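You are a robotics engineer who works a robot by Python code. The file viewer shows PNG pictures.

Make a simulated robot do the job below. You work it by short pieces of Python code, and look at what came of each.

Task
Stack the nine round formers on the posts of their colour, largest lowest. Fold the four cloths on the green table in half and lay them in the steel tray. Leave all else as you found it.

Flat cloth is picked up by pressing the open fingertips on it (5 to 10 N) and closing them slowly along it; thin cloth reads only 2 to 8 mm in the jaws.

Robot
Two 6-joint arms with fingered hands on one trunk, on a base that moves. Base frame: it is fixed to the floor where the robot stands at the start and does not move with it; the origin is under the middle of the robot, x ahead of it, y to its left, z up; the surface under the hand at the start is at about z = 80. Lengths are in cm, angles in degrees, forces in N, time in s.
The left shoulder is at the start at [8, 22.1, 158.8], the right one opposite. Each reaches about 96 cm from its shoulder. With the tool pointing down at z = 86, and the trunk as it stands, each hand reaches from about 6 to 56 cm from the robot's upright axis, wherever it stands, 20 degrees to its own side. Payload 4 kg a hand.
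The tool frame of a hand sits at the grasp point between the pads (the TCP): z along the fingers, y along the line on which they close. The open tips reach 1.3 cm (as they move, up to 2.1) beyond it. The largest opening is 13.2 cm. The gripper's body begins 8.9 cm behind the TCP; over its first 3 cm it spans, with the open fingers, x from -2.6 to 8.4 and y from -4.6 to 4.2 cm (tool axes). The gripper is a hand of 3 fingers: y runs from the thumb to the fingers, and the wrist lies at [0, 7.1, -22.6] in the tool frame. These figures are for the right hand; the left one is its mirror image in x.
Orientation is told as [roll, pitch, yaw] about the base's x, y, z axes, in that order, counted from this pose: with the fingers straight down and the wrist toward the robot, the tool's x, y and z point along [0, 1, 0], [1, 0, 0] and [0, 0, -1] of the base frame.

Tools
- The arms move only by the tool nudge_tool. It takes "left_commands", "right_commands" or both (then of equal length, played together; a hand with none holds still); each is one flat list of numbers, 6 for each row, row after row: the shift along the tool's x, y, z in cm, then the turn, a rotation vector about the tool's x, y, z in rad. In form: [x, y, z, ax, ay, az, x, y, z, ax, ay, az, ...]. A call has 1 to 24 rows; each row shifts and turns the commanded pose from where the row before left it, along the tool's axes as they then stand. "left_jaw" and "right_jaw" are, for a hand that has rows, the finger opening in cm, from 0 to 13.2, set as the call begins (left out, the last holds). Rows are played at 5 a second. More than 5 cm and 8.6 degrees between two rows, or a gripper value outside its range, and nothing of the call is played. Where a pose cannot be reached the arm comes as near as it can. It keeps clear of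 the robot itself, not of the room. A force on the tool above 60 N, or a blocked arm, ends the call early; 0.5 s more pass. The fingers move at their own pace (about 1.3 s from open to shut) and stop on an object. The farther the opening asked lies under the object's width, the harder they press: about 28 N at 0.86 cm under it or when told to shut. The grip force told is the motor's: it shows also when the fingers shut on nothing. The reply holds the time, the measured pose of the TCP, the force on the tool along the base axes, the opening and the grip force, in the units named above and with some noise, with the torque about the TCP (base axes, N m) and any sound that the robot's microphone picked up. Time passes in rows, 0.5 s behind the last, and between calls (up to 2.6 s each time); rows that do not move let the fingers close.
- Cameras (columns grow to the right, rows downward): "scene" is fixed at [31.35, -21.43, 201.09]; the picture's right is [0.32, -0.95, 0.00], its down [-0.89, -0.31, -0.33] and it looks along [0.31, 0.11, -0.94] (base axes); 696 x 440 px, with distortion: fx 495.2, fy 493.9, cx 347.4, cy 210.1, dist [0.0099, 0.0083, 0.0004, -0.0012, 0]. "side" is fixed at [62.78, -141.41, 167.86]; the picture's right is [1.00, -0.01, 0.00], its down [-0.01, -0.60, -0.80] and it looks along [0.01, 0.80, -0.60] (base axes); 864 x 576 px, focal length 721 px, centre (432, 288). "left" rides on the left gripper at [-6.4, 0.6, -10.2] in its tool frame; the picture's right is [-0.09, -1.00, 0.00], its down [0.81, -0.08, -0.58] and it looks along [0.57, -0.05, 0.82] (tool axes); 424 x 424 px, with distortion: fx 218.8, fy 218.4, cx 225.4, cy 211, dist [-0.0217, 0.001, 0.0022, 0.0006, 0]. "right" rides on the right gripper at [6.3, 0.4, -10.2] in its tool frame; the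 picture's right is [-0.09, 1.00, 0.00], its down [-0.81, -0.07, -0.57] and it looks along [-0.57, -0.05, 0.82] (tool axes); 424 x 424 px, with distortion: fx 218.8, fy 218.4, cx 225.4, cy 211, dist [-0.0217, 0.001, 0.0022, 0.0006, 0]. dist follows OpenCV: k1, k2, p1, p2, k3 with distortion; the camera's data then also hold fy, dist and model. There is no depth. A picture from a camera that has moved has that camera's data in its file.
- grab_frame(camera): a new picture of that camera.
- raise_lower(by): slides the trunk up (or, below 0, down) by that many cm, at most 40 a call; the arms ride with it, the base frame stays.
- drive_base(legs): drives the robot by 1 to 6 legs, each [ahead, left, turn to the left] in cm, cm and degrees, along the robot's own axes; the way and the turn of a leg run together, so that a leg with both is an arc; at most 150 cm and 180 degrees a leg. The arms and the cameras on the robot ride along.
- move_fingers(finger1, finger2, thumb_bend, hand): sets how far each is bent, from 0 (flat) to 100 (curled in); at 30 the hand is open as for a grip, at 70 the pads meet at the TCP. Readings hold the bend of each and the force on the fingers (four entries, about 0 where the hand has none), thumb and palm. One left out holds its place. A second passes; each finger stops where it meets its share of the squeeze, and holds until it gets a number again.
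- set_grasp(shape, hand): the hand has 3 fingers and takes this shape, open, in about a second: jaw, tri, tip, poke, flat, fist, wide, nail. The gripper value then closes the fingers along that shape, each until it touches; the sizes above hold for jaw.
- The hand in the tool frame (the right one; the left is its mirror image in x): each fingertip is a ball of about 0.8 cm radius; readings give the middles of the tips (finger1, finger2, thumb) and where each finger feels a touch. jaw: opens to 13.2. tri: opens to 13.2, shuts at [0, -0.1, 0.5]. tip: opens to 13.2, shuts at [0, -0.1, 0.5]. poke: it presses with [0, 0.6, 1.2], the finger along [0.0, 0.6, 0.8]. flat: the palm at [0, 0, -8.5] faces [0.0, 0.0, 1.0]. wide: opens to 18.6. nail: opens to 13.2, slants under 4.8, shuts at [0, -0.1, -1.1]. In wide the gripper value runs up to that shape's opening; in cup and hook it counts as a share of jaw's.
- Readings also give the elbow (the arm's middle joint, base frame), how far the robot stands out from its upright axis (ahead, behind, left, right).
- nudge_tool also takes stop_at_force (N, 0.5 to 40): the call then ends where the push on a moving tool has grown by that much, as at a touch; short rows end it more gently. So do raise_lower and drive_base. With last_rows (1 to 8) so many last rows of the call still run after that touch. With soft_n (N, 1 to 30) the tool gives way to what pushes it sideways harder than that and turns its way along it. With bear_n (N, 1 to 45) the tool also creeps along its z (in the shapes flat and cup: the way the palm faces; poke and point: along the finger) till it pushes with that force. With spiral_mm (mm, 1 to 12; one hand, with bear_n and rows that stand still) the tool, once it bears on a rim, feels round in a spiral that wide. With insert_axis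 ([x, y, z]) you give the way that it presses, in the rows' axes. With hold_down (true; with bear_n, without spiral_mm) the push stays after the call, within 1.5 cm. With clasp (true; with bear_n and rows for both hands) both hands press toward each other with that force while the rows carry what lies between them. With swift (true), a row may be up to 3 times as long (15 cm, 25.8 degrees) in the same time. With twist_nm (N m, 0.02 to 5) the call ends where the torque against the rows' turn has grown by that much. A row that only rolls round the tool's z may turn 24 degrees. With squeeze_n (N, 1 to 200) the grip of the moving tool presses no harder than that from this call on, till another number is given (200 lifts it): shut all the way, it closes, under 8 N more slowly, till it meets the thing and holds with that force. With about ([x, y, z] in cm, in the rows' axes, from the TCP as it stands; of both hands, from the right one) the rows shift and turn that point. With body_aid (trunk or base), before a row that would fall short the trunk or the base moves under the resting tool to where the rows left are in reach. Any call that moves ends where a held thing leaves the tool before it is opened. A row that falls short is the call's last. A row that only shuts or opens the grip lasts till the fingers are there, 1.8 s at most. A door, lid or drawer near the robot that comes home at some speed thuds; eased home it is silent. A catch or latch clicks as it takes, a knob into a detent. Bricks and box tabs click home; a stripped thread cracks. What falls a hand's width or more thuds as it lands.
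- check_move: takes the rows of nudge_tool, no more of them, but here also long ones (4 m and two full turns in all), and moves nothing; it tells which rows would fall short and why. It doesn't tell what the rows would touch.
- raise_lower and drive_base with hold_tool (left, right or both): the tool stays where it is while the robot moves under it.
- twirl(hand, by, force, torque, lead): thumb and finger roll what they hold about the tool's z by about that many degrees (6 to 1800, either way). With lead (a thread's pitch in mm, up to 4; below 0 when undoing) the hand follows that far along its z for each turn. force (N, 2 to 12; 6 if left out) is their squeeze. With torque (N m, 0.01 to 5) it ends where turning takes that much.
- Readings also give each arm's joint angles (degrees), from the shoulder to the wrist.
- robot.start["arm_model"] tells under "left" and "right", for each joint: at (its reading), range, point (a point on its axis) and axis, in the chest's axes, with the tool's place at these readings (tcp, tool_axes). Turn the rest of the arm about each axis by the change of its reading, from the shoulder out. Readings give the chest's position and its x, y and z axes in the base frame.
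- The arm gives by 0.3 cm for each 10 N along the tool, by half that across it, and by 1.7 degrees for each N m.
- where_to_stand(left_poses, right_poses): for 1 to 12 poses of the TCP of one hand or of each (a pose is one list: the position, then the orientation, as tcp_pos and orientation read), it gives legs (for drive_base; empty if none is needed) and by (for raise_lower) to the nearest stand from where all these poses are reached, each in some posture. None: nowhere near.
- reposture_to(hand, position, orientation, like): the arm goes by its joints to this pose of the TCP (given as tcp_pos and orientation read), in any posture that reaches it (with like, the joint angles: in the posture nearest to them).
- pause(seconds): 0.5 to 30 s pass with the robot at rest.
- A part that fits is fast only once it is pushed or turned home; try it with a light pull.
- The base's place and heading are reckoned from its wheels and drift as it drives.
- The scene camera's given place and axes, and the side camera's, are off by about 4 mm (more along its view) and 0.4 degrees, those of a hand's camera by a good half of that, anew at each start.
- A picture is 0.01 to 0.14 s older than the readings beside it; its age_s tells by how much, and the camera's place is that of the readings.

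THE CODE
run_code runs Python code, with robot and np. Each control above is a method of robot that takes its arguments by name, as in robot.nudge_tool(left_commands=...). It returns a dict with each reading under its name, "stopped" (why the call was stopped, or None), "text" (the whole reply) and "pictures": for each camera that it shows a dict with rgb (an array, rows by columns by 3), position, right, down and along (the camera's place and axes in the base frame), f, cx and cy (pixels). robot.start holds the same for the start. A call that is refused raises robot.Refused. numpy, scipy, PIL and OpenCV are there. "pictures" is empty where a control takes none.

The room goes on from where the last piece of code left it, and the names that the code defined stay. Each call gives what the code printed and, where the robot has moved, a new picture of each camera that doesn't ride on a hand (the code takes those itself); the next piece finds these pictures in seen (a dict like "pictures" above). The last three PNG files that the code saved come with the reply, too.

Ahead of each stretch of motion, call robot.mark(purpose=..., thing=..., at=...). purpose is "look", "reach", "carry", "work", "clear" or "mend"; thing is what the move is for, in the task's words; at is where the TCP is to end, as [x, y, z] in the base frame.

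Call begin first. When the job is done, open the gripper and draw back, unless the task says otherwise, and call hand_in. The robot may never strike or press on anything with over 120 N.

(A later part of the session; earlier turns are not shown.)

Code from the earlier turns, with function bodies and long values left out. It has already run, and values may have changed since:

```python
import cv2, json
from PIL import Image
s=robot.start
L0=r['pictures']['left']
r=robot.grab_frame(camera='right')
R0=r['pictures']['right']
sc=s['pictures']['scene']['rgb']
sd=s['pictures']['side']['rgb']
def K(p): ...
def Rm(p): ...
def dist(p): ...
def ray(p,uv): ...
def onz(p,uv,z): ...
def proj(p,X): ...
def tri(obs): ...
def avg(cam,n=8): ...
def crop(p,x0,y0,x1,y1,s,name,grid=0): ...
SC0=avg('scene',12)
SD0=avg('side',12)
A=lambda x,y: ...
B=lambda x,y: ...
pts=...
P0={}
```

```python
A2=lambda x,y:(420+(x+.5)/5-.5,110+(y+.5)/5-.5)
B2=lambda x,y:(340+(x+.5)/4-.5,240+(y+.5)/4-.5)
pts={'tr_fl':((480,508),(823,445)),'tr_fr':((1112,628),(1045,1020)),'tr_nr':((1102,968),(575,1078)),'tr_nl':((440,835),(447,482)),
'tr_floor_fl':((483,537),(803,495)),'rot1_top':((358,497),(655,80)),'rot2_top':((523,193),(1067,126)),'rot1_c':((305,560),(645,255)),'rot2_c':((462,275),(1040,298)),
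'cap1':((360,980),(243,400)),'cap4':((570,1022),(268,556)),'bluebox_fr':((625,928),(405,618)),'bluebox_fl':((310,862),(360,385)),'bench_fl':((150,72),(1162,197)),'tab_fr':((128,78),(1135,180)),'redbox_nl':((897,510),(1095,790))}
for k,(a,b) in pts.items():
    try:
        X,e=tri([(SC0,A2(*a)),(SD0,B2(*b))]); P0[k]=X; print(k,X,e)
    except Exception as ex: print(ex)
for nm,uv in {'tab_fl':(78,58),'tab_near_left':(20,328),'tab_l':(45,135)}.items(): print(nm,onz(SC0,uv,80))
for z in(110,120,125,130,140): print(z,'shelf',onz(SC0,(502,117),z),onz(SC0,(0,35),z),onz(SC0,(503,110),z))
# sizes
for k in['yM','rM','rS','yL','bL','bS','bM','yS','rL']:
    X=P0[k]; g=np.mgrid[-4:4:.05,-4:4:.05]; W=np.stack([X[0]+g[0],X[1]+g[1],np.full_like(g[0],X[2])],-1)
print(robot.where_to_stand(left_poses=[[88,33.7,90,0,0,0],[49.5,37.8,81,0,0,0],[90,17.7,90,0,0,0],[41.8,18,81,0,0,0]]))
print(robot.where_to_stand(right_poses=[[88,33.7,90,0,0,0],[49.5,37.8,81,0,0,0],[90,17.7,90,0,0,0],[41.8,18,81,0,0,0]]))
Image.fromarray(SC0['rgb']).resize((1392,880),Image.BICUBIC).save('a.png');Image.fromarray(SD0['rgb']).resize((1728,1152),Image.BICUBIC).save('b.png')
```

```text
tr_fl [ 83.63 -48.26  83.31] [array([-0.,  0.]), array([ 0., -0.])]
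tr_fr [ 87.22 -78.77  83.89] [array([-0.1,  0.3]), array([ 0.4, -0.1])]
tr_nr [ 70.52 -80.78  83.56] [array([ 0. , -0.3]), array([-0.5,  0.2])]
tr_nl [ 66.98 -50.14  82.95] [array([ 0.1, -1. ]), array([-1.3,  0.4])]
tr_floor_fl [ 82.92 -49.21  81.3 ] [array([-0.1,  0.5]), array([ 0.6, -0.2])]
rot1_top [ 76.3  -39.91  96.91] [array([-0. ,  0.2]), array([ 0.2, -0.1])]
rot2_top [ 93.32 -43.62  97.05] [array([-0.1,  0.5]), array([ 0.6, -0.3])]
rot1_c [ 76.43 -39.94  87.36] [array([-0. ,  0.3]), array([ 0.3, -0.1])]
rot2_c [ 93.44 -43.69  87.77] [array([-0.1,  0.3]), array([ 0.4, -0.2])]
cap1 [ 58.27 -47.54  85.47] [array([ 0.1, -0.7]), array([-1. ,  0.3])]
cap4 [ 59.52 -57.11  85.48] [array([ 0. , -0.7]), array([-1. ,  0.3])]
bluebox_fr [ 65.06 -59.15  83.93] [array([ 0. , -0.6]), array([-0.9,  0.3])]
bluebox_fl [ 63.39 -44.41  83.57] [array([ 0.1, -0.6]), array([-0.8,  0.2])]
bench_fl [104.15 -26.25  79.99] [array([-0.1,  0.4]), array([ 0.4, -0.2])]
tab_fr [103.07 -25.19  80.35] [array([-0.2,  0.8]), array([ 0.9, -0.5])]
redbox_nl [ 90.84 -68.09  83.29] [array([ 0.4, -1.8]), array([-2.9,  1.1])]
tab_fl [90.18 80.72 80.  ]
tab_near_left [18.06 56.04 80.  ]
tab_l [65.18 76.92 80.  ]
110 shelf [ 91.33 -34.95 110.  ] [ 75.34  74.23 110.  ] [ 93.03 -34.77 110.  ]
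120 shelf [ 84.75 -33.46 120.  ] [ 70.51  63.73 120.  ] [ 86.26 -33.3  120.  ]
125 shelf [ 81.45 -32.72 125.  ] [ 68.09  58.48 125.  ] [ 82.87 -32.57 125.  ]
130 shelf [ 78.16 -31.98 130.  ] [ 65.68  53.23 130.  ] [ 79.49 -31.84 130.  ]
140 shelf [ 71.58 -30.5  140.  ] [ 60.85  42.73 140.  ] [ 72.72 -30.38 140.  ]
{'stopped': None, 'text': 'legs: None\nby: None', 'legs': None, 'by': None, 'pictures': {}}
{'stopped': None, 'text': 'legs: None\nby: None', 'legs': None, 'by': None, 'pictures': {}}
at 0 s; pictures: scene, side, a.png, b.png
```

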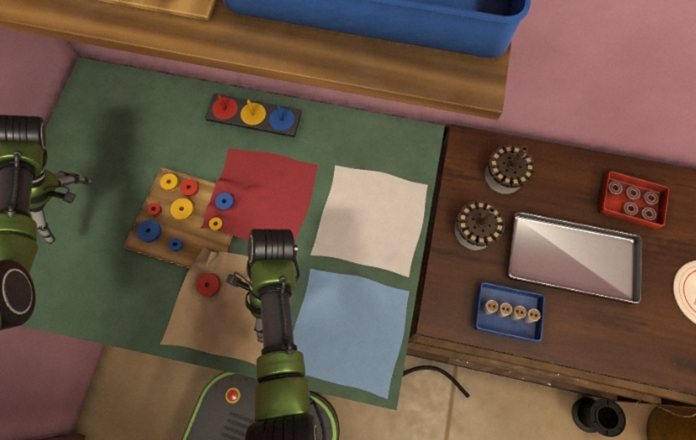

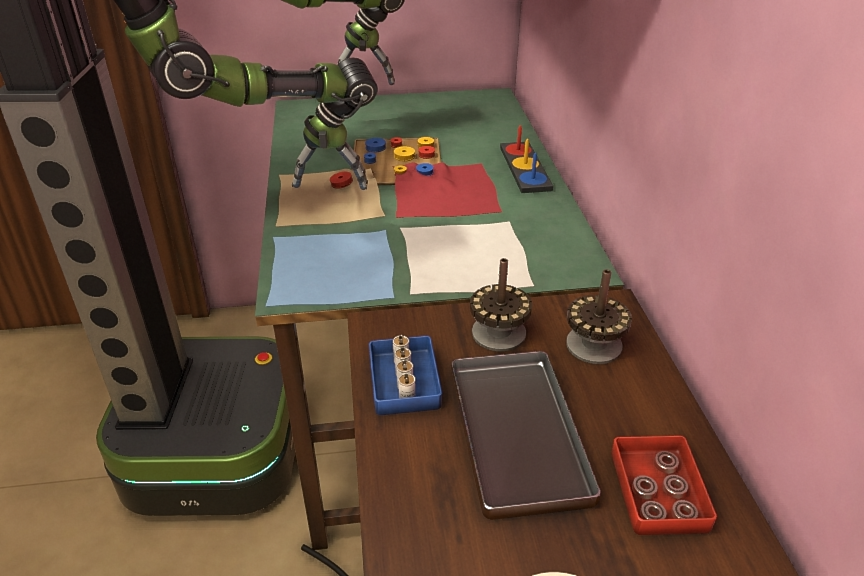

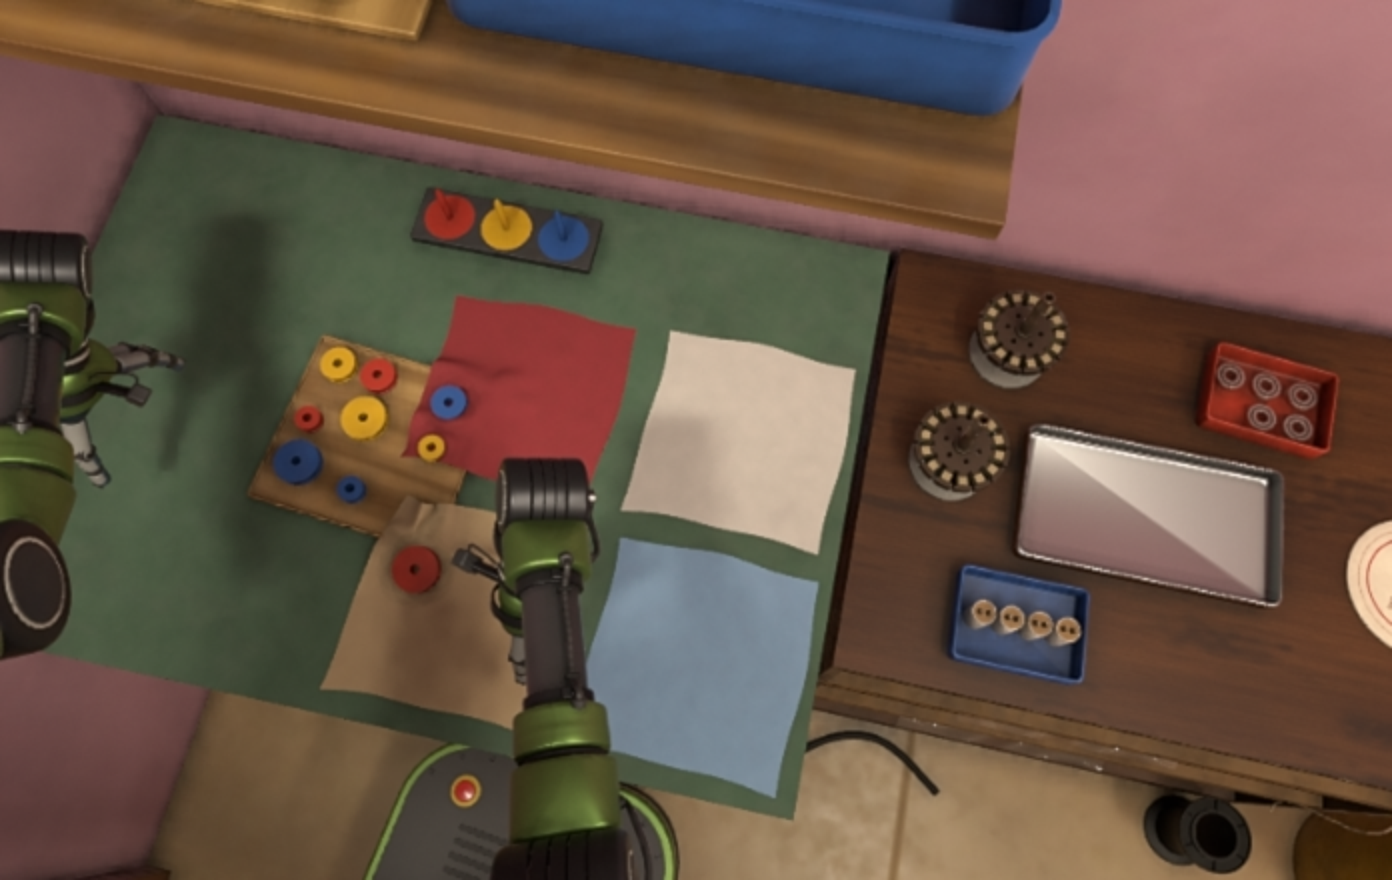

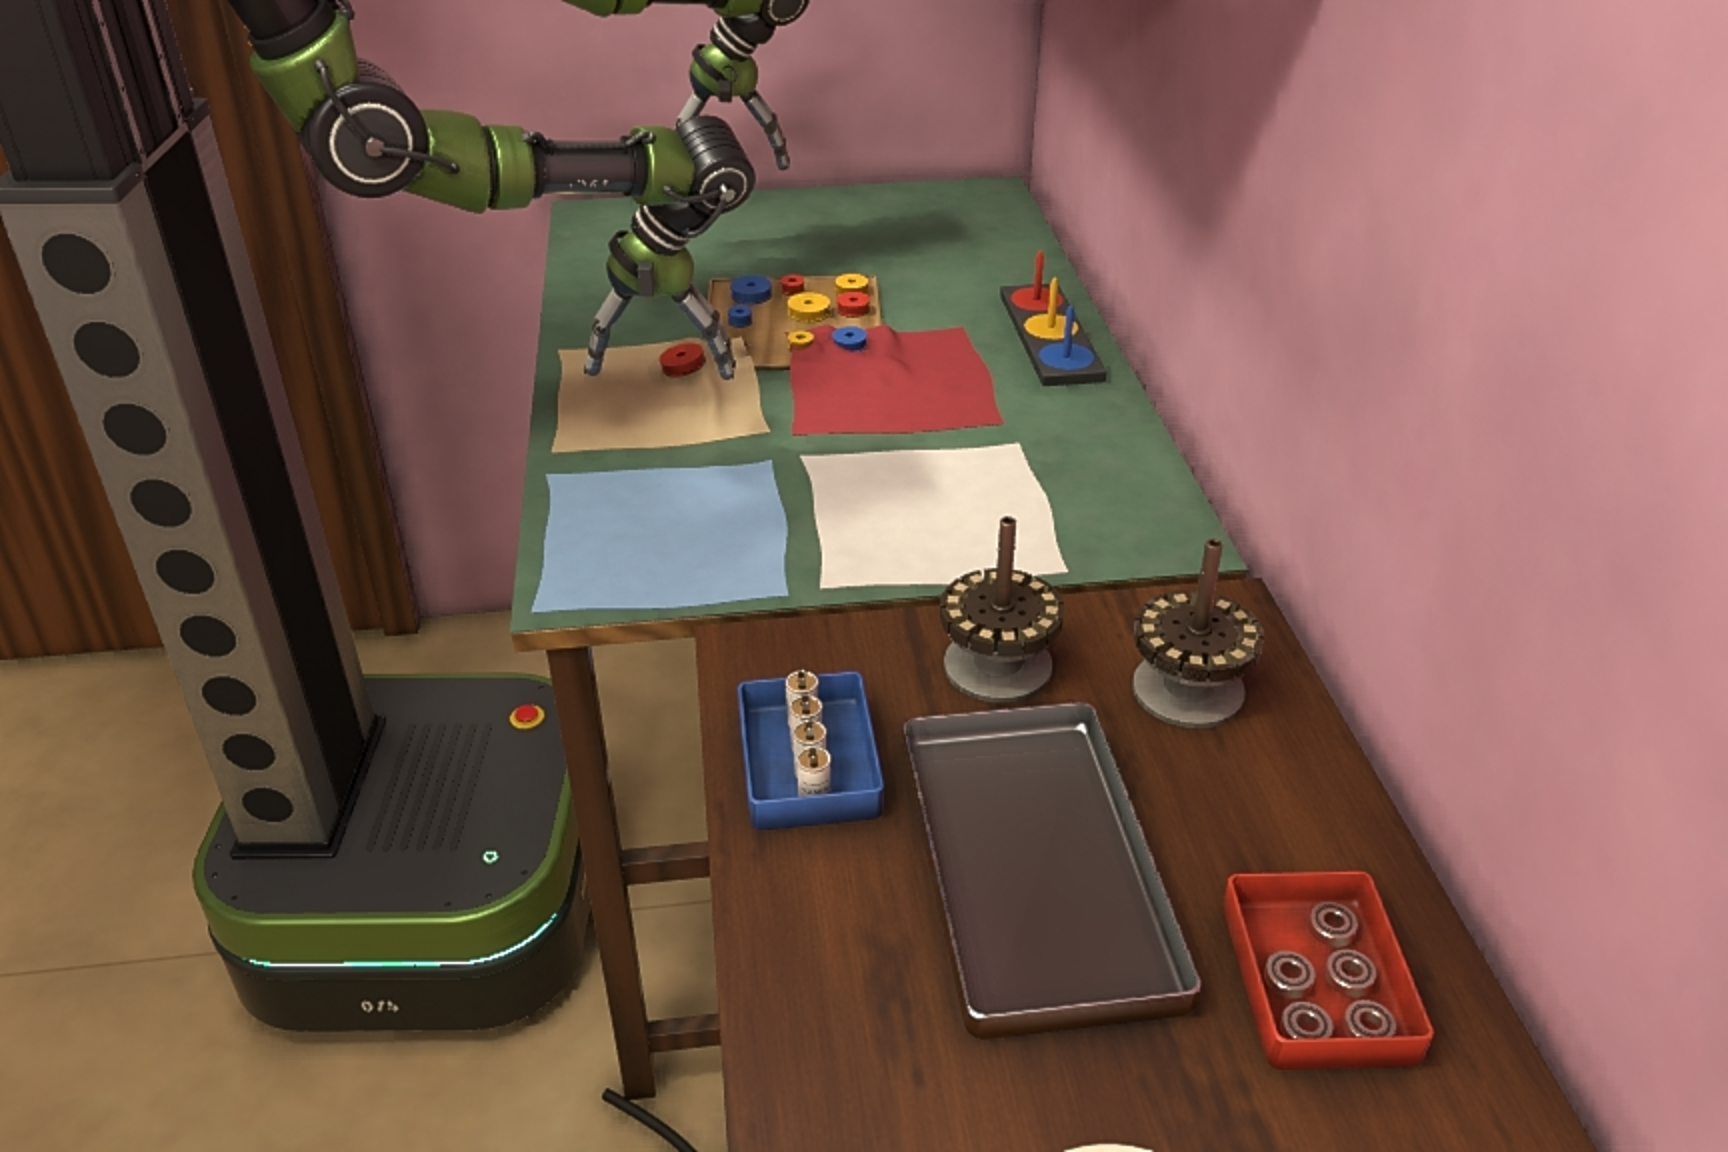

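```python
from scipy.spatial.transform import Rotation as Rot, Slerp
from scipy.optimize import least_squares
R00=np.array([[0,1,0],[1,0,0],[0,0,-1.]]).T
def ori2R(o): return Rot.from_euler('xyz',o,degrees=True).as_matrix()@R00
def R2ori(R): return Rot.from_matrix(R@R00.T).as_euler('xyz',degrees=True)
AM=s['arm_model']
def fk(h,q,pts=False):
    m=AM[h]; R=np.eye(3); t=np.zeros(3); P=[]
    for i in range(7):
        p=np.array(m['point'][i]); P.append(R@p+t)
        if i==2: continue
        a=np.array(m['axis'][i]); a=a/np.linalg.norm(a); th=np.radians(q[i]-m['at'][i])
        Kx=np.array([[0,-a[2],a[1]],[a[2],0,-a[0]],[-a[1],a[0],0]])
        Ri=np.eye(3)+np.sin(th)*Kx+(1-np.cos(th))*Kx@Kx
        t=t+R@(p-Ri@p); R=R@Ri
    out=(R@np.array(m['tcp'])+t, R@np.array(m['tool_axes']).T)
    return out+(P,) if pts else out
IDX=[0,1,3,4,5,6]
def ik(h,pos,R,chest,q0):
    # chest=(x,y,z,heading)
    C=Rot.from_euler('z',chest[3],degrees=True).as_matrix()
    p=C.T@(np.array(pos)-np.array(chest[:3])); Rl=C.T@R
    rg=np.array(AM[h]['range'])[IDX]
    def f(x):
        q=np.zeros(7);q[IDX]=x; a,b=fk(h,q)
        return np.r_[a-p,20*Rot.from_matrix(b@Rl.T).as_rotvec()]
    x0=np.clip(np.array(q0,float)[IDX],rg[:,0]+.01,rg[:,1]-.01)
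    r=least_squares(f,x0,bounds=(rg[:,0],rg[:,1]),xtol=1e-6,ftol=1e-6)
    q=np.zeros(7);q[IDX]=r.x
    return q,np.linalg.norm(r.fun)
TH=6.7
T2=Rot.from_euler('z',TH,degrees=True).as_matrix()
def uv2(u,v,z): return T2@np.array([u,v,z],float)
def touv(X): return np.array(X,float)@T2
for k,v in P0.items(): print(k,touv(v),end='; ')
print()
print('estop',tri([(SC0,(233,395.5)),(SD0,(263,357))]))
zb=tri([(SC0,(233,395.5)),(SD0,(263,357))])[0][2]-2
for nm,uv in {'col_fr':(167,425),'col_br':(117,425),'col_fl':(190,359),'base_r':(200,456),'base_front':(287,390),'base_back':(104,430),'base_l':(230,338)}.items(): print(nm,onz(SD0,uv,zb))
print('leg bottom',touv(onz(SD0,(312,548),0)),touv(onz(SD0,(327,547),0)))
for nm,uv in {'cable0':(403,373),'cable1':(468,395),'spool':(590,412),'yellow':(670,425)}.items(): print(nm,touv(onz(SC0,uv,0)))
print('bench front',touv(onz(SC0,(420,335),80)),touv(onz(SC0,(696,392),80)),touv(onz(SC0,(696,408),60)))
d=ray(SD0,(60,97));t=(-10-SD0['position'][1])/d[1];print('sleeve',SD0['position']+t*d)
for nm,uv in {'br1':A(570,665),'br2':A(552,725),'bn':A(395,793),'bf':A(500,452)}.items(): print(nm,onz(SC0,uv,80.4))
```

```text
yM [67.26 31.06 81.63]; rM [66.83 25.49 81.67]; rS [59.34 32.41 81.57]; yL [60.82 25.41 81.72]; bL [53.58 31.79 81.63]; bS [51.59 23.99 81.71]; bM [65.07 15.42 81.79]; yS [58.85 15.77 81.75]; rL [43.61 13.16 81.73]; postR_top [91.24 23.16 88.2 ]; postY_top [91.28 15.16 88.27]; postB_top [91.26  6.98 88.45]; postR_b [91.28 23.25 81.48]; postY_b [91.34 15.15 81.47]; postB_b [91.38  7.12 81.42]; red_fl [80.66 19.46 79.76]; red_fr [80.84 -5.48 80.04]; red_nl [57.46 19.64 80.16]; wh_fl [81.63 -9.97 80.08]; wh_fr [ 81.18 -35.14  80.36]; wh_nl [56.32 -9.38 79.94]; wh_nr [ 56.   -34.5   80.21]; bl_fl [ 53.   -10.09  80.09]; bl_fr [ 52.69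 -35.15  80.13]; bl_nr [ 27.48 -34.56  80.15]; tan_nl [27.9  20.21 79.66]; tab_nr [ 25.64 -37.01  79.73]; board_fl [71.08 34.83 80.37]; board_nl [48.29 36.63 80.41]; tr_fl [ 77.43 -57.69  83.31]; tr_fr [ 77.43 -88.41  83.89]; tr_nr [ 60.62 -88.45  83.56]; tr_nl [ 60.67 -57.61  82.95]; tr_floor_fl [ 76.61 -58.55  81.3 ]; rot1_top [ 71.12 -48.54  96.91]; rot2_top [ 87.59 -54.21  97.05]; rot1_c [ 71.25 -48.59  87.36]; rot2_c [ 87.7  -54.29  87.77]; cap1 [ 52.33 -54.01  85.47]; cap4 [ 52.45 -63.67  85.48]; bluebox_fr [ 57.71 -66.33  83.93]; bluebox_fl [ 57.77 -51.5   83.57]; bench_fl [100.38 -38.22  79.99]; tab_fr [ 99.42 -37.05  80.35]; redbox_nl [ 82.28 -78.22  83.29]; 
estop (array([15.6 , 13.01, 26.15]), [array([ 0.1, -0.7]), array([-0.8,  0.1])])
col_fr [ -5.56 -10.87  24.15]
col_br [-18.75 -10.71  24.15]
col_fl [-6.01 14.64 24.15]
base_r [  5.67 -21.36  24.15]
base_front [24.17  1.65 24.15]
base_back [-21.57 -12.41  24.15]
base_l [ 3.7  23.82 24.15]
leg bottom [ 28.79 -35.64   0.  ] [ 32.68 -35.85   0.  ]
cable0 [ 36.57 -45.17   0.  ]
cable1 [ 34.   -70.68   0.  ]
spool [  37.89 -116.1     0.  ]
yellow [  39.82 -145.08    0.  ]
bench front [ 42.73 -39.57  80.  ] [  43.73 -103.04   80.  ] [  42.17 -115.85   60.  ]
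sleeve [ -6.06 -10.   114.21]
br1 [55.14 17.56 80.4 ]
br2 [51.16 17.07 80.4 ]
bn [44.04 24.5  80.4 ]
bf [67.1 27.7 80.4]
at 0 s; pictures: none, as the robot has not moved
```

```python
def RT(yaw,pitch=0,roll=0):  # orientation given in table frame
    return T2@ori2R([roll,pitch,yaw])
def chest_at(u,v,z,hd=0):
    p=uv2(u+0.39,v+0.2,z); return (p[0],p[1],z,TH+hd)
qL=np.array(s['left_joint angles']); qR=np.array(s['right_joint angles'])
for (bu,bv,cz) in [(14,2,130),(14,2,138)]:
    ch=chest_at(bu,bv,cz); print('stand',bu,bv,cz)
    for nm,P in [('postB',(91.3,7,92)),('postB',(91.3,7,82)),('postR',(91.3,23,82)),('rL',(43.6,13.2,81.5)),('bL',(53.6,31.8,81.5)),('yM',(67.3,31,81.5))]:
        out=[]
        for yaw in(-60,-90,-120,-150,-180):
            q,e=ik('left',uv2(*P),RT(yaw),ch,[0,20,0,60,0,-80,yaw*0.9])
            out.append(f"{yaw}:{np.round(q[IDX]).astype(int).tolist()} {e:.1f}")
        print(nm,P[2],' | '.join(out))
```

```text
stand 14 2 130
postB 92 -60:[-18, 73, 12, -27, -106, -45] 3.8 | -90:[-19, 72, 12, -37, -94, -70] 1.9 | -120:[-19, 64, 28, -39, -85, -99] 0.0 | -150:[-18, 53, 50, -29, -76, -132] 0.0 | -180:[-15, 49, 58, -10, -68, -164] 0.0
postB 82 -60:[-18, 65, 12, -26, -96, -40] 5.5 | -90:[-19, 64, 12, -37, -84, -64] 3.7 | -120:[-19, 64, 12, -42, -70, -88] 1.5 | -150:[-18, 54, 31, -33, -60, -121] 0.0 | -180:[-15, 47, 44, -12, -53, -161] 0.0
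postR 82 -60:[-6, 64, 12, -32, -93, -51] 3.5 | -90:[-7, 64, 12, -40, -81, -75] 1.5 | -120:[-6, 53, 33, -38, -72, -106] 0.0 | -150:[-4, 44, 50, -24, -62, -140] 0.0 | -180:[-2, 42, 54, -6, -56, -172] 1.7
rL 81.5 -60:[-27, -29, 135, -21, -115, -44] 9.3 | -90:[-34, -23, 134, -35, -115, -74] 5.6 | -120:[-43, -19, 133, -44, -115, -97] 0.6 | -150:[-43, -24, 137, -38, -97, -117] 0.0 | -180:[-37, -30, 140, -23, -78, -145] 0.0
bL 81.5 -60:[5, -8, 122, -41, -115, -86] 3.9 | -90:[1, -7, 123, -43, -109, -108] 0.0 | -120:[3, -13, 128, -33, -91, -131] 0.0 | -150:[9, -16, 131, -13, -77, -161] 0.0 | -180:[3, -20, 132, -11, -70, -172] 5.7
yM 81.5 -60:[2, 14, 96, -41, -115, -82] 3.5 | -90:[0, 13, 99, -42, -107, -105] 0.0 | -120:[1, 8, 106, -33, -91, -129] 0.0 | -150:[5, 4, 111, -16, -78, -157] 0.0 | -180:[4, 2, 112, -7, -73, -172] 5.0
stand 14 2 138
postB 92 -60:[-18, 66, 12, -26, -98, -41] 5.1 | -90:[-19, 66, 12, -37, -86, -65] 3.3 | -120:[-19, 65, 12, -41, -72, -89] 1.0 | -150:[-18, 53, 37, -32, -64, -124] 0.0 | -180:[-15, 47, 48, -12, -57, -162] 0.0
postB 82 -60:[-17, 59, 12, -26, -86, -37] 7.6 | -90:[-19, 58, 12, -38, -75, -59] 5.8 | -120:[-19, 57, 12, -44, -61, -81] 3.7 | -150:[-18, 57, 12, -42, -44, -108] 1.7 | -180:[-15, 56, 12, -19, -30, -151] 0.5
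postR 82 -60:[-5, 58, 12, -31, -84, -47] 5.6 | -90:[-6, 57, 12, -41, -72, -69] 3.6 | -120:[-6, 57, 12, -44, -56, -93] 1.5 | -150:[-4, 50, 25, -31, -45, -130] 0.0 | -180:[-2, 46, 33, -7, -39, -172] 1.1
rL 81.5 -60:[-30, -23, 120, -20, -115, -39] 6.2 | -90:[-37, -20, 119, -34, -115, -65] 2.6 | -120:[-43, -20, 121, -41, -107, -86] 0.0 | -150:[-43, -26, 125, -38, -86, -108] 0.0 | -180:[-37, -31, 128, -25, -65, -138] 0.0
bL 81.5 -60:[3, -5, 107, -39, -115, -77] 0.7 | -90:[1, -10, 112, -40, -99, -99] 0.0 | -120:[3, -15, 117, -33, -79, -123] 0.0 | -150:[9, -19, 120, -15, -64, -157] 0.0 | -180:[3, -22, 120, -12, -57, -172] 5.1
yM 81.5 -60:[1, 17, 81, -38, -114, -72] 0.0 | -90:[0, 11, 89, -40, -98, -96] 0.0 | -120:[1, 6, 96, -34, -80, -121] 0.0 | -150:[5, 2, 100, -17, -66, -153] 0.0 | -180:[3, 0, 101, -9, -60, -172] 4.5
at 0 s; pictures: none, as the robot has not moved
```

```python
ST=dict(s)
def upd(r):
    for k,v in r.items():
        if k not in('pictures','text'): ST[k]=v
    return r
def pose(h): return np.array(ST[h+'_tcp_pos'],float), ori2R(ST[h+'_orientation'])
def oriT(h): return R2ori(T2.T@pose(h)[1])
def show(r=None,hs=('left','right')):
    if r is not None and r.get('stopped'): print('STOPPED:',r['stopped'])
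    if r is not None:
        for k in r:
            if 'sound' in k or 'heard' in k or 'note' in k: print(k,r[k])
    for h in hs:
        print(f"t={ST['time_s']} {h} uv",touv(pose(h)[0]),'ori',oriT(h),'F',ST[h+'_force'],'w',ST[h+'_width'],'grip',ST[h+'_finger_force'],'ff',ST[h+'_finger forces'],'tips',ST[h+'_fingertips'],'q',ST[h+'_joint angles'])
def dense(p0,R0,wps,rad=4.,n=400):
    # polyline with rounded corners; orientation spread over the path between given keys
    P=[np.array(p0,float)]+[np.array(w[0],float) for w in wps]; Rs=[R0]+[w[1] for w in wps]
    L=[np.linalg.norm(P[i+1]-P[i]) for i in range(len(P)-1)]
    Ls=[max(l,1e-3) for l in L]
    S=np.r_[0,np.cumsum(Ls)]; ss=np.linspace(0,S[-1],n)
    pos=np.stack([np.interp(ss,S,[p[k] for p in P]) for k in range(3)],1)
    for i in range(1,len(P)-1):
        rr=wps[i-1][2] if len(wps[i-1])>2 else rad
        r=min(rr,Ls[i-1]*(.5 if i>1 else .9),Ls[i]*(.5 if i<len(P)-2 else .9))
        if r<=1e-2: continue
        a=P[i]+(P[i-1]-P[i])/Ls[i-1]*r; b=P[i]+(P[i+1]-P[i])/Ls[i]*r
        m=(ss>S[i]-r)&(ss<S[i]+r); t=((ss[m]-S[i]+r)/(2*r))[:,None]
        pos[m]=(1-t)**2*a+2*t*(1-t)*P[i]+t**2*b
    keys=[i for i in range(len(Rs)) if Rs[i] is not None]
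    if keys[-1]!=len(Rs)-1: Rs[-1]=Rs[keys[-1]]; keys.append(len(Rs)-1)
    rot=Slerp(S[keys],Rot.from_matrix(np.array([Rs[i] for i in keys])))(np.clip(ss,0,S[-1]))
    return pos,rot
def sample(paths,v=4.,w=7.5,N=None,ease=(1,1)):
    # common timing for one or two dense paths
    c=0
    for pos,rot in paths:
        d=np.linalg.norm(np.diff(pos,axis=0),axis=1)/v; a=np.degrees((rot[:-1].inv()*rot[1:]).magnitude())/w
        c=np.maximum(c,np.maximum(d,a))
    C=np.r_[0,np.cumsum(c+1e-9)]; tot=C[-1]
    def prof(N):
        sp=np.ones(N)
        if N>=4:
            if ease[0]: sp[0]=.45; sp[1]=min(sp[1],.8)
            if ease[1]: sp[-1]=.35; sp[-2]=min(sp[-2],.7)
        return sp
    if N is None:
        N=1
        while prof(N).sum()<tot: N+=1
    sp=prof(N); tt=np.r_[0,np.cumsum(sp)]/sp.sum()*tot
    idx=np.interp(tt,C,np.arange(len(C))); out=[]
    for pos,rot in paths:
        pp=np.stack([np.interp(idx,np.arange(len(C)),pos[:,k]) for k in range(3)],1)
        rr=Slerp(np.arange(len(C)),rot)(np.clip(idx,0,len(C)-1)).as_matrix()
        out.append((pp,rr))
    return out
def torows(pp,rr):
    return np.array([np.r_[rr[i].T@(pp[i+1]-pp[i]),Rot.from_matrix(rr[i].T@rr[i+1]).as_rotvec()] for i in range(len(pp)-1)])
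def plan(v=4.,w=7.5,rad=4.,N=None,ease=(1,1),**hw):
    hs=list(hw); sm=sample([dense(*pose(h),hw[h],rad) for h in hs],v,w,N,ease)
    return {h:torows(*x) for h,x in zip(hs,sm)}
def flat(r): return [round(float(x),5) for x in np.ravel(r)]
def chk(pl):
    n=len(next(iter(pl.values())))
    r=robot.check_move(**{h+'_commands':flat(x[:24]) for h,x in pl.items()}); print(n,'rows:',r['text']); return r
def play(pl,tail=0,**kw):
    pl={h:np.vstack([x,np.zeros((tail,6))]) for h,x in pl.items()}
    n=len(next(iter(pl.values()))); assert n<=24,n
    return upd(robot.nudge_tool(**{h+'_commands':flat(x) for h,x in pl.items()},**kw))
def mark(purpose,thing,at): robot.mark(purpose=purpose,thing=thing,at=[round(float(x),1) for x in at])
pl=plan(w=7.8,left=[(uv2(53.6,31.8,94),RT(-145))],right=[(uv2(40,-20,100),RT(155))])
chk(pl)
for ch in[chest_at(0,0,158.7,-7),chest_at(0,0,131.7,-7)]:
    print(ik('left',uv2(53.6,31.8,94),RT(-145),ch,[0,20,0,60,0,-80,-140]),ik('right',uv2(40,-20,100),RT(155),ch,[0,20,0,60,0,-80,140]))
print(ik('left',uv2(53.6,31.8,94),RT(-145),chest_at(14,2,131.7),[0,20,0,60,0,-80,-140]))
```

```text
23 rows: right hand would fall short: row 1, 2, 3, 4, 5, 6, 7, 8, 9, 10, 11, 12, 13, 14, 15, 16, 17, 18, 19, 20, 21, 22 (row 1: joint 5 at its end (1 is at the shoulder); short by 0.4 cm and 3.0 degrees; another posture of the arm reaches the last pose; with body_aid the robot looks for a place from which the rows are in reach)
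left fingertips at the last pose, as now bent (base frame): [[43.1, 33.7, 93.5], [44.7, 31.9, 93.5], [55.0, 42.7, 93.7]]
right fingertips at the last pose, as now bent (base frame): [[34.6, -14.1, 99.5], [35.3, -11.9, 99.5], [49.1, -17.7, 99.6]]
(array([  17.26,   -0.29,    0.  ,   88.62,  -19.7 ,  -52.85, -148.34]), np.float64(4.875585495553081e-14)) (array([  4.94, -21.21,   0.  , 113.86,  18.35, -48.51, 172.  ]), np.float64(9.276362593875287))
(array([  17.28,   10.29,    0.  ,  123.48,  -15.68,  -96.36, -162.33]), np.float64(3.4437149259387134e-13)) (array([ -20.19,   10.57,    0.  ,  142.03,  -28.68, -115.  ,  172.  ]), np.float64(10.027431652197015))
(array([   8.04,   -5.9 ,    0.  ,  142.9 ,  -17.17,  -99.9 , -161.72]), np.float64(1.3926098451220776e-09))
at 0 s; pictures: scene, side
```

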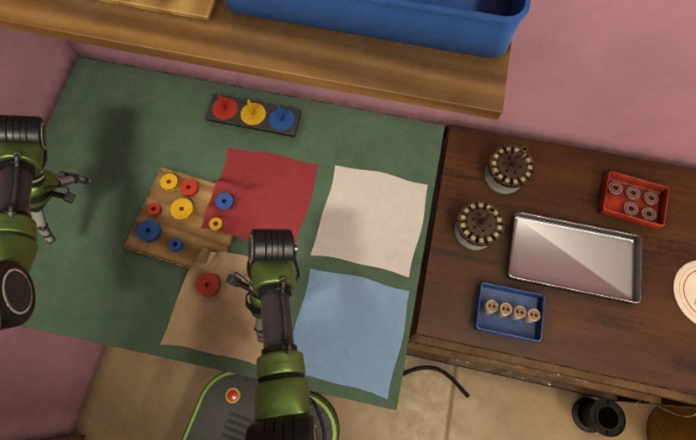

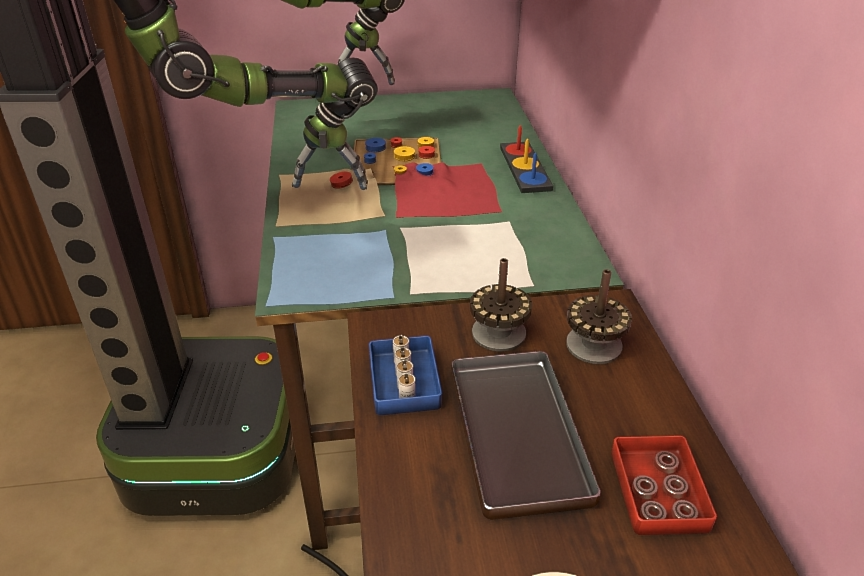

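```python
def lean(R,deg,az=0): # lean the fingers toward table azimuth az by deg
    ax=T2@np.array([np.sin(np.radians(az)),-np.cos(np.radians(az)),0]); return Rot.from_rotvec(ax*np.radians(deg)).as_matrix()@R
def chest_now(): 
    c=ST['chest position']; a=ST['chest axes'][0]; return (c[0],c[1],c[2],np.degrees(np.arctan2(a[1],a[0])))
pl=plan(w=7.8,left=[(uv2(53.6,31.8,92.5),RT(-145))],right=[(uv2(43,-11,94),lean(RT(50),14)),(uv2(47,-17,98),lean(RT(140),12))])
chk(pl)
for ch in[chest_at(0,0,158.7,-7),chest_at(0,0,132.5,-7)]:
    print(ik('left',uv2(53.6,31.8,92.5),RT(-145),ch,[0,20,0,60,0,-80,-140]),ik('right',uv2(47,-17,98),lean(RT(140),12),ch,[0,20,0,60,0,-80,140]))
ch=chest_at(15,2,132.5)
print(ik('left',uv2(53.6,31.8,92.5),RT(-145),ch,[0,20,0,60,0,-80,-140]))
for P in[(91.3,7,82),(91.3,23,82),(91.3,7,92)]:
  for y in(-150,-160): print(P,y,ik('left',uv2(*P),RT(y),ch,[0,20,0,60,0,-80,-140]))
```

```text
22 rows: right hand would fall short: row 1, 2, 3, 4, 5, 6, 7, 8, 9, 10, 11, 12, 13, 14 (row 1: joint 5 at its end (1 is at the shoulder); short by 0.3 cm and 2.0 degrees; another posture of the arm reaches the last pose; with body_aid the robot looks for a place from which the rows are in reach)
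left fingertips at the last pose, as now bent (base frame): [[43.1, 33.7, 92.1], [44.7, 31.9, 92.1], [55.0, 42.7, 92.2]]
right fingertips at the last pose, as now bent (base frame): [[41.9, -8.4, 96.2], [43.2, -6.4, 96.5], [54.8, -15.7, 98.8]]
(array([  17.26,    0.09,    0.  ,   85.68,  -20.4 ,  -50.43, -147.22]), np.float64(2.2741289121091194e-14)) (array([  1.94, -18.54,   0.  ,  98.5 ,  34.47, -19.15, 172.  ]), np.float64(12.591685270674743))
(array([  17.28,    8.12,    0.  ,  121.7 ,  -15.6 ,  -92.55, -161.27]), np.float64(3.274314548660323e-13)) (array([  7.6 , -19.69,   0.  , 139.84,  26.75, -53.13, 172.  ]), np.float64(17.05771855558516))
(array([   8.36,  -10.3 ,    0.  ,  142.19,  -16.78,  -94.94, -160.44]), np.float64(6.054040602833457e-13))
(91.3, 7, 82) -150 (array([ -18.4 ,   52.44,    0.  ,   29.99,  -34.22,  -58.47, -119.58]), np.float64(3.724115664882815e-13))
(91.3, 7, 82) -160 (array([ -17.6 ,   48.99,    0.  ,   36.66,  -28.27,  -55.61, -132.5 ]), np.float64(2.578098161590068e-13))
(91.3, 23, 82) -150 (array([  -4.29,   42.16,    0.  ,   49.35,  -24.81,  -59.4 , -139.13]), np.float64(1.1512068280973448e-13))
(91.3, 23, 82) -160 (array([  -3.29,   40.72,    0.  ,   51.95,  -17.68,  -56.47, -151.72]), np.float64(3.848782922140822e-14))
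(91.3, 7, 92) -150 (array([ -18.38,   50.05,    0.  ,   51.36,  -29.8 ,  -74.61, -130.53]), np.float64(1.3986385800810295e-13))
(91.3, 7, 92) -160 (array([ -17.59,   48.12,    0.  ,   55.03,  -24.36,  -71.33, -141.16]), np.float64(3.217731063610077e-14))
at 0 s; pictures: scene, side
```

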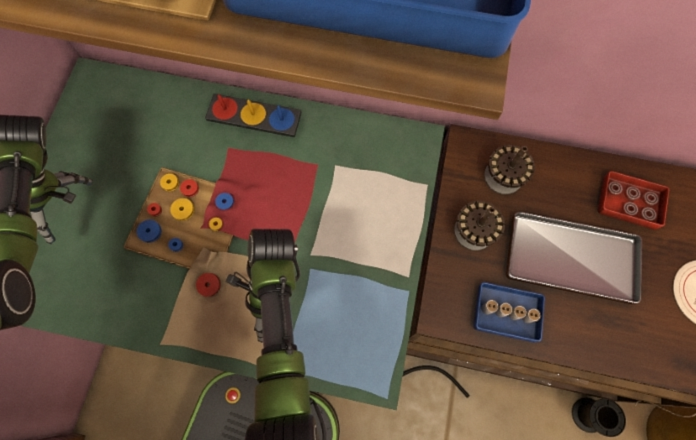

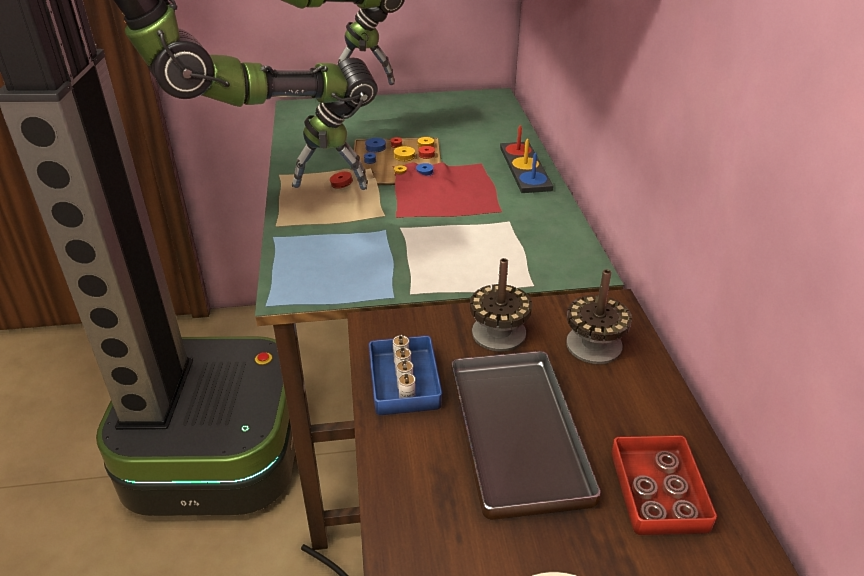

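```python
def trace(h,rows,ch=None,q0=None,start=None,verbose=True):
    p,R=start if start is not None else pose(h); q=np.array(ST[h+'_joint angles'] if q0 is None else q0); ch=ch or chest_now(); Q=[];E=[]
    for r in rows:
        p=p+R@r[:3]; R=R@Rot.from_rotvec(r[3:]).as_matrix(); q,e=ik(h,p,R,ch,q); Q.append(q[IDX]);E.append(e)
    Q=np.array(Q)
    if verbose: print(h,'min',Q.min(0).round(),'max',Q.max(0).round(),'end',Q[-1].round(),'maxstep',np.abs(np.diff(Q,axis=0)).max().round() if len(Q)>1 else 0,'err',np.round(max(E),2))
    return Q,E
pl=plan(w=7.8,left=[(uv2(52.0,41,94.2),RT(-35)),(uv2(53.6,31.8,92.5),RT(-145))],right=[(uv2(42.3,-7.8,92),lean(RT(8),14),0),(uv2(45,-13,95),lean(RT(70),18)),(uv2(47,-17,98),lean(RT(135),12))],rad=0)
chk(pl)
for h in pl: trace(h,pl[h])
print(ik('right',uv2(47,-17,98),lean(RT(135),12),chest_at(0,0,132.5,-7),[0,20,0,60,0,-80,-140]))
```

```text
22 rows: every row is in reach
left fingertips at the last pose, as now bent (base frame): [[43.1, 33.7, 92.1], [44.7, 32.0, 92.1], [55.0, 42.8, 92.2]]
right fingertips at the last pose, as now bent (base frame): [[42.2, -7.8, 96.3], [43.7, -5.9, 96.6], [54.4, -16.1, 98.7]]
left min [  16.    0.   53.  -40. -112. -147.] max [ 32.  27.  85. -20. -50. -37.] end [  17.    0.   85.  -20.  -50. -147.] maxstep 7.0 err 0.0
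right min [ -32.   -7.   68.  -45. -115. -105.] max [-25.  13. 100.  17. -67.  28.] end [ -25.   -7.  100.  -43.  -67. -105.] maxstep 8.0 err 0.0
(array([ -25.62,    7.2 ,    0.  ,  131.42,  -39.64, -102.18, -135.  ]), np.float64(3.930234010495197e-14))
at 0 s; pictures: scene, side
```

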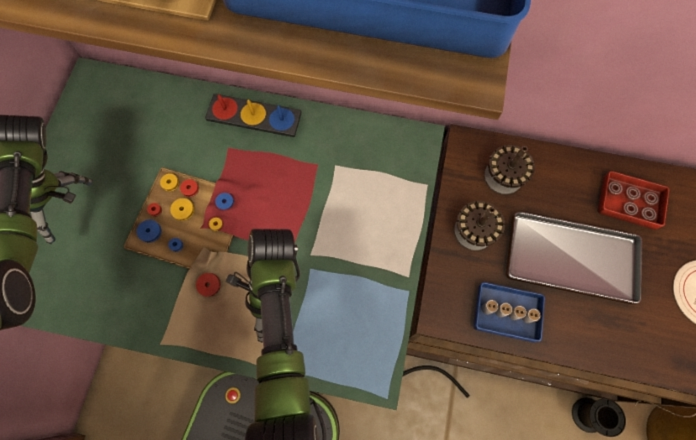

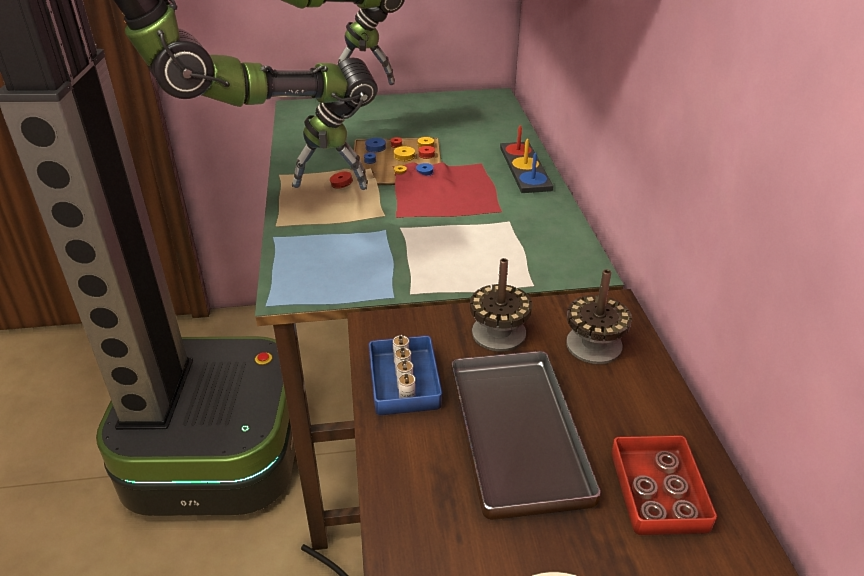

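```python
mark('reach','large blue former',uv2(53.6,31.8,92.5))
r=play(pl,left_jaw=8.0,right_jaw=5.0); show(r); print(r['text'])
SC1=avg('scene',8); SD1=avg('side',8); LH1=avg('left',4)
r=upd(robot.raise_lower(by=-26,hold_tool='both')); show(r); print(ST['chest position'],ST['left_elbow'],ST['right_elbow'],ST['stands out'])
LH2=avg('left',6); crop(LH2,0,0,424,424,3,'h.png',20)
```

```text
t=5.6 left uv [53.51 31.76 92.58] ori [   0.     0.2 -145. ] F [-3.1, -1.4, -8.0] w 8.06 grip 0.0 ff [0.0, 0.1, 0.0, 0.1, 0.0, 0.0] tips [[-1.22, 4.83, 0.47], [1.17, 4.8, 0.48], [-0.04, -4.89, 0.39]] q [16.9, -0.2, 0.0, 86.5, -20.6, -50.5, -147.1]
t=5.6 right uv [ 46.87 -17.04  98.02] ori [ -8.5   8.4 134.3] F [-1.2, -2.8, 0.5] w 5.02 grip 0.0 ff [0.0, 0.1, 0.0, 0.1, 0.0, 0.1] tips [[1.29, 3.35, 0.45], [-1.21, 3.22, 0.5], [-0.03, -3.44, 0.4]] q [-25.5, -7.0, 0.0, 100.1, -42.7, -67.1, -105.1]
time_s: 5.6
left_tcp_pos: [49.44, 37.79, 92.58]
left_orientation: [0.0, 0.2, -138.3]
left_force: [-3.1, -1.4, -8.0]
left_wrist_torque: [0.28, -0.81, -0.26]
left_width: 8.06
left_finger_force: 0.0
left_shape: jaw
left_bend: [46.0, 46.0, 45.0]
left_finger forces: [0.0, 0.1, 0.0, 0.1, 0.0, 0.0]
left_fingertips: [[-1.22, 4.83, 0.47], [1.17, 4.8, 0.48], [-0.04, -4.89, 0.39]]
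left_joint angles: [16.9, -0.2, 0.0, 86.5, -20.6, -50.5, -147.1]
left_elbow: [11.5, 23.1, 121.2]
right_tcp_pos: [48.54, -11.45, 98.02]
right_orientation: [-8.5, 8.4, 141.0]
right_force: [-1.2, -2.8, 0.5]
right_wrist_torque: [0.33, -0.3, 0.22]
right_width: 5.02
right_finger_force: 0.0
right_shape: jaw
right_bend: [55.0, 55.0, 55.0]
right_finger forces: [0.0, 0.1, 0.0, 0.1, 0.0, 0.1]
right_fingertips: [[1.29, 3.35, 0.45], [-1.21, 3.22, 0.5], [-0.03, -3.44, 0.4]]
right_joint angles: [-25.5, -7.0, 0.0, 100.1, -42.7, -67.1, -105.1]
right_elbow: [7.3, -22.4, 121.1]
left joints allow a turn about the tool's z of: [10.0, -130.0]
right joints allow a turn about the tool's z of: [80.0, -50.0]
trunk travel left (down, up): [-84.0, 0.0]
robot x, y, heading: [0.04, -0.03, -0.4]
stands out: [56.0, 29.0, 45.0, 32.0]
chest position: [0.26, 0.07, 158.74]
chest axes: [[1.0, 0.0, -0.0016], [0.0, 1.0, -0.0004], [0.0016, 0.0004, 1.0]]
t=9.9 left uv [53.52 31.74 92.7 ] ori [   0.     0.2 -145. ] F [-2.8, -1.8, -8.3] w 8.06 grip 0.0 ff [0.0, 0.1, 0.0, 0.1, 0.0, 0.0] tips [[-1.22, 4.83, 0.47], [1.17, 4.8, 0.48], [-0.04, -4.89, 0.39]] q [16.8, 7.9, 0.0, 122.3, -15.8, -92.5, -161.2]
t=9.9 right uv [ 46.88 -17.04  98.1 ] ori [ -8.5   8.4 134.3] F [-2.0, -2.8, 1.0] w 5.02 grip 0.1 ff [0.1, 0.0, 0.0, 0.0, 0.0, 0.1] tips [[1.29, 3.35, 0.45], [-1.21, 3.22, 0.5], [-0.03, -3.44, 0.4]] q [-25.5, 6.6, 0.0, 132.2, -39.7, -102.3, -134.9]
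[0.27, 0.08, 132.78] [16.5, 24.7, 96.2] [15.3, -18.6, 96.0] [56.0, 29.0, 45.0, 32.0]
at 10 s; pictures: scene, side, h.png
```

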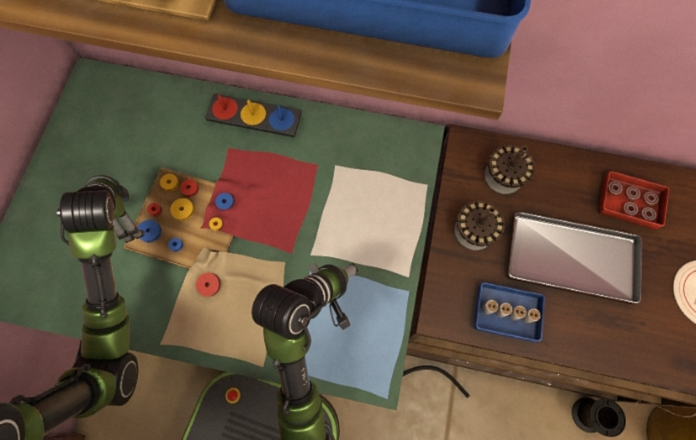

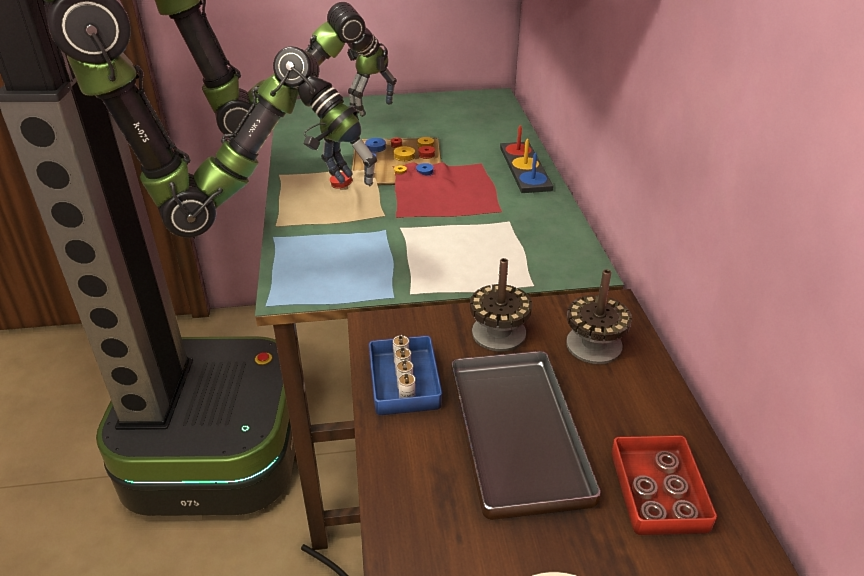

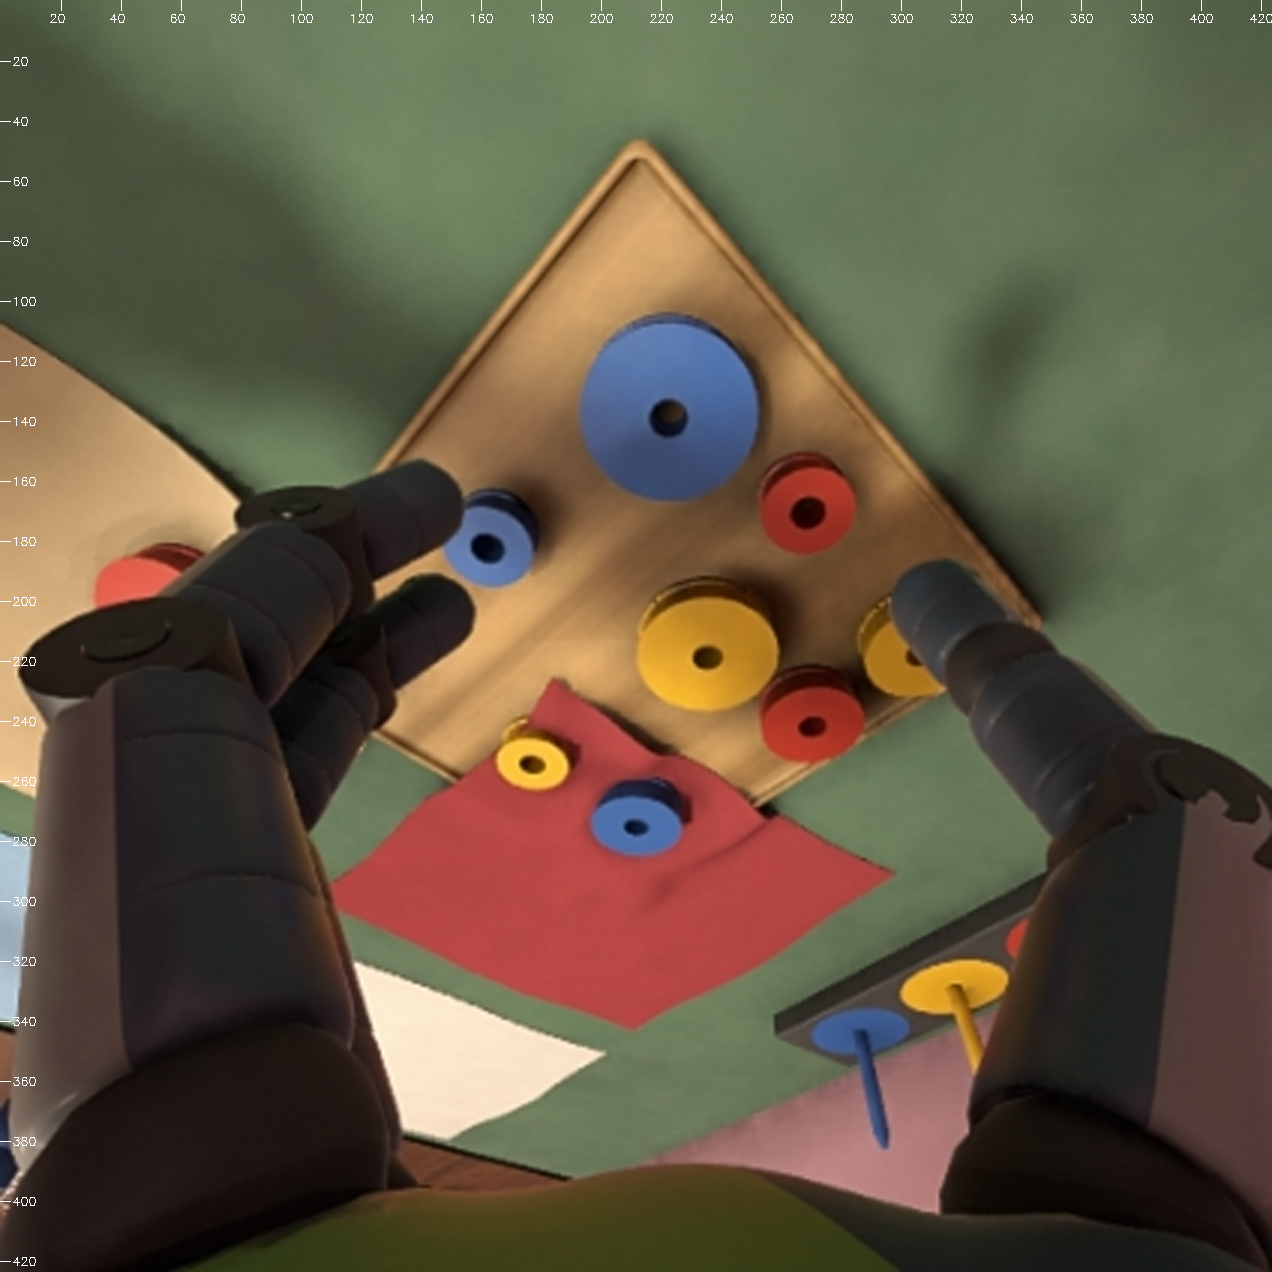

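```python
def leg_to(u,v,hd=0):
    x,y,h=ST['robot x, y, heading']; tgt=uv2(u,v,0)[:2]; turn=TH+hd-h; d=tgt-[x,y]
    a=np.radians(h+turn/2); k=1 if abs(turn)<1e-3 else np.radians(turn/2)/np.sin(np.radians(turn/2))
    return [round(float(k*(np.cos(a)*d[0]+np.sin(a)*d[1])),2),round(float(k*(-np.sin(a)*d[0]+np.cos(a)*d[1])),2),round(float(turn),2)]
lg=leg_to(15,2); print(lg)
r=upd(robot.drive_base(legs=[lg],hold_tool='left')); show(r); print(ST['robot x, y, heading'],ST['chest position'],ST['left_elbow'],ST['right_elbow'])
LH3=avg('left',8); crop(LH3,0,0,424,424,3,'h.png',20)
```

```text
[14.82, 2.96, 7.1]
t=13.8 left uv [53.3  31.8  92.65] ori [   0.1    0.1 -144.7] F [-2.7, -2.1, -8.8] w 8.06 grip 0.1 ff [0.1, 0.0, 0.1, 0.1, 0.1, 0.1] tips [[-1.22, 4.83, 0.47], [1.17, 4.8, 0.48], [-0.04, -4.89, 0.39]] q [7.5, -10.5, 0.0, 142.4, -17.2, -94.8, -159.9]
t=13.8 right uv [63.5  -8.97 98.06] ori [ -8.5   8.4 141.5] F [-1.5, -2.6, 0.7] w 5.02 grip 0.0 ff [0.0, 0.0, 0.0, 0.0, 0.0, 0.1] tips [[1.29, 3.35, 0.45], [-1.21, 3.22, 0.5], [-0.03, -3.44, 0.4]] q [-25.4, 6.6, 0.0, 132.0, -39.7, -102.2, -134.8]
[14.04, 3.89, 7.4] [14.71, 3.88, 132.8] [16.7, 26.0, 95.2] [32.1, -12.7, 96.0]
at 14 s; pictures: scene, side, h.png
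```

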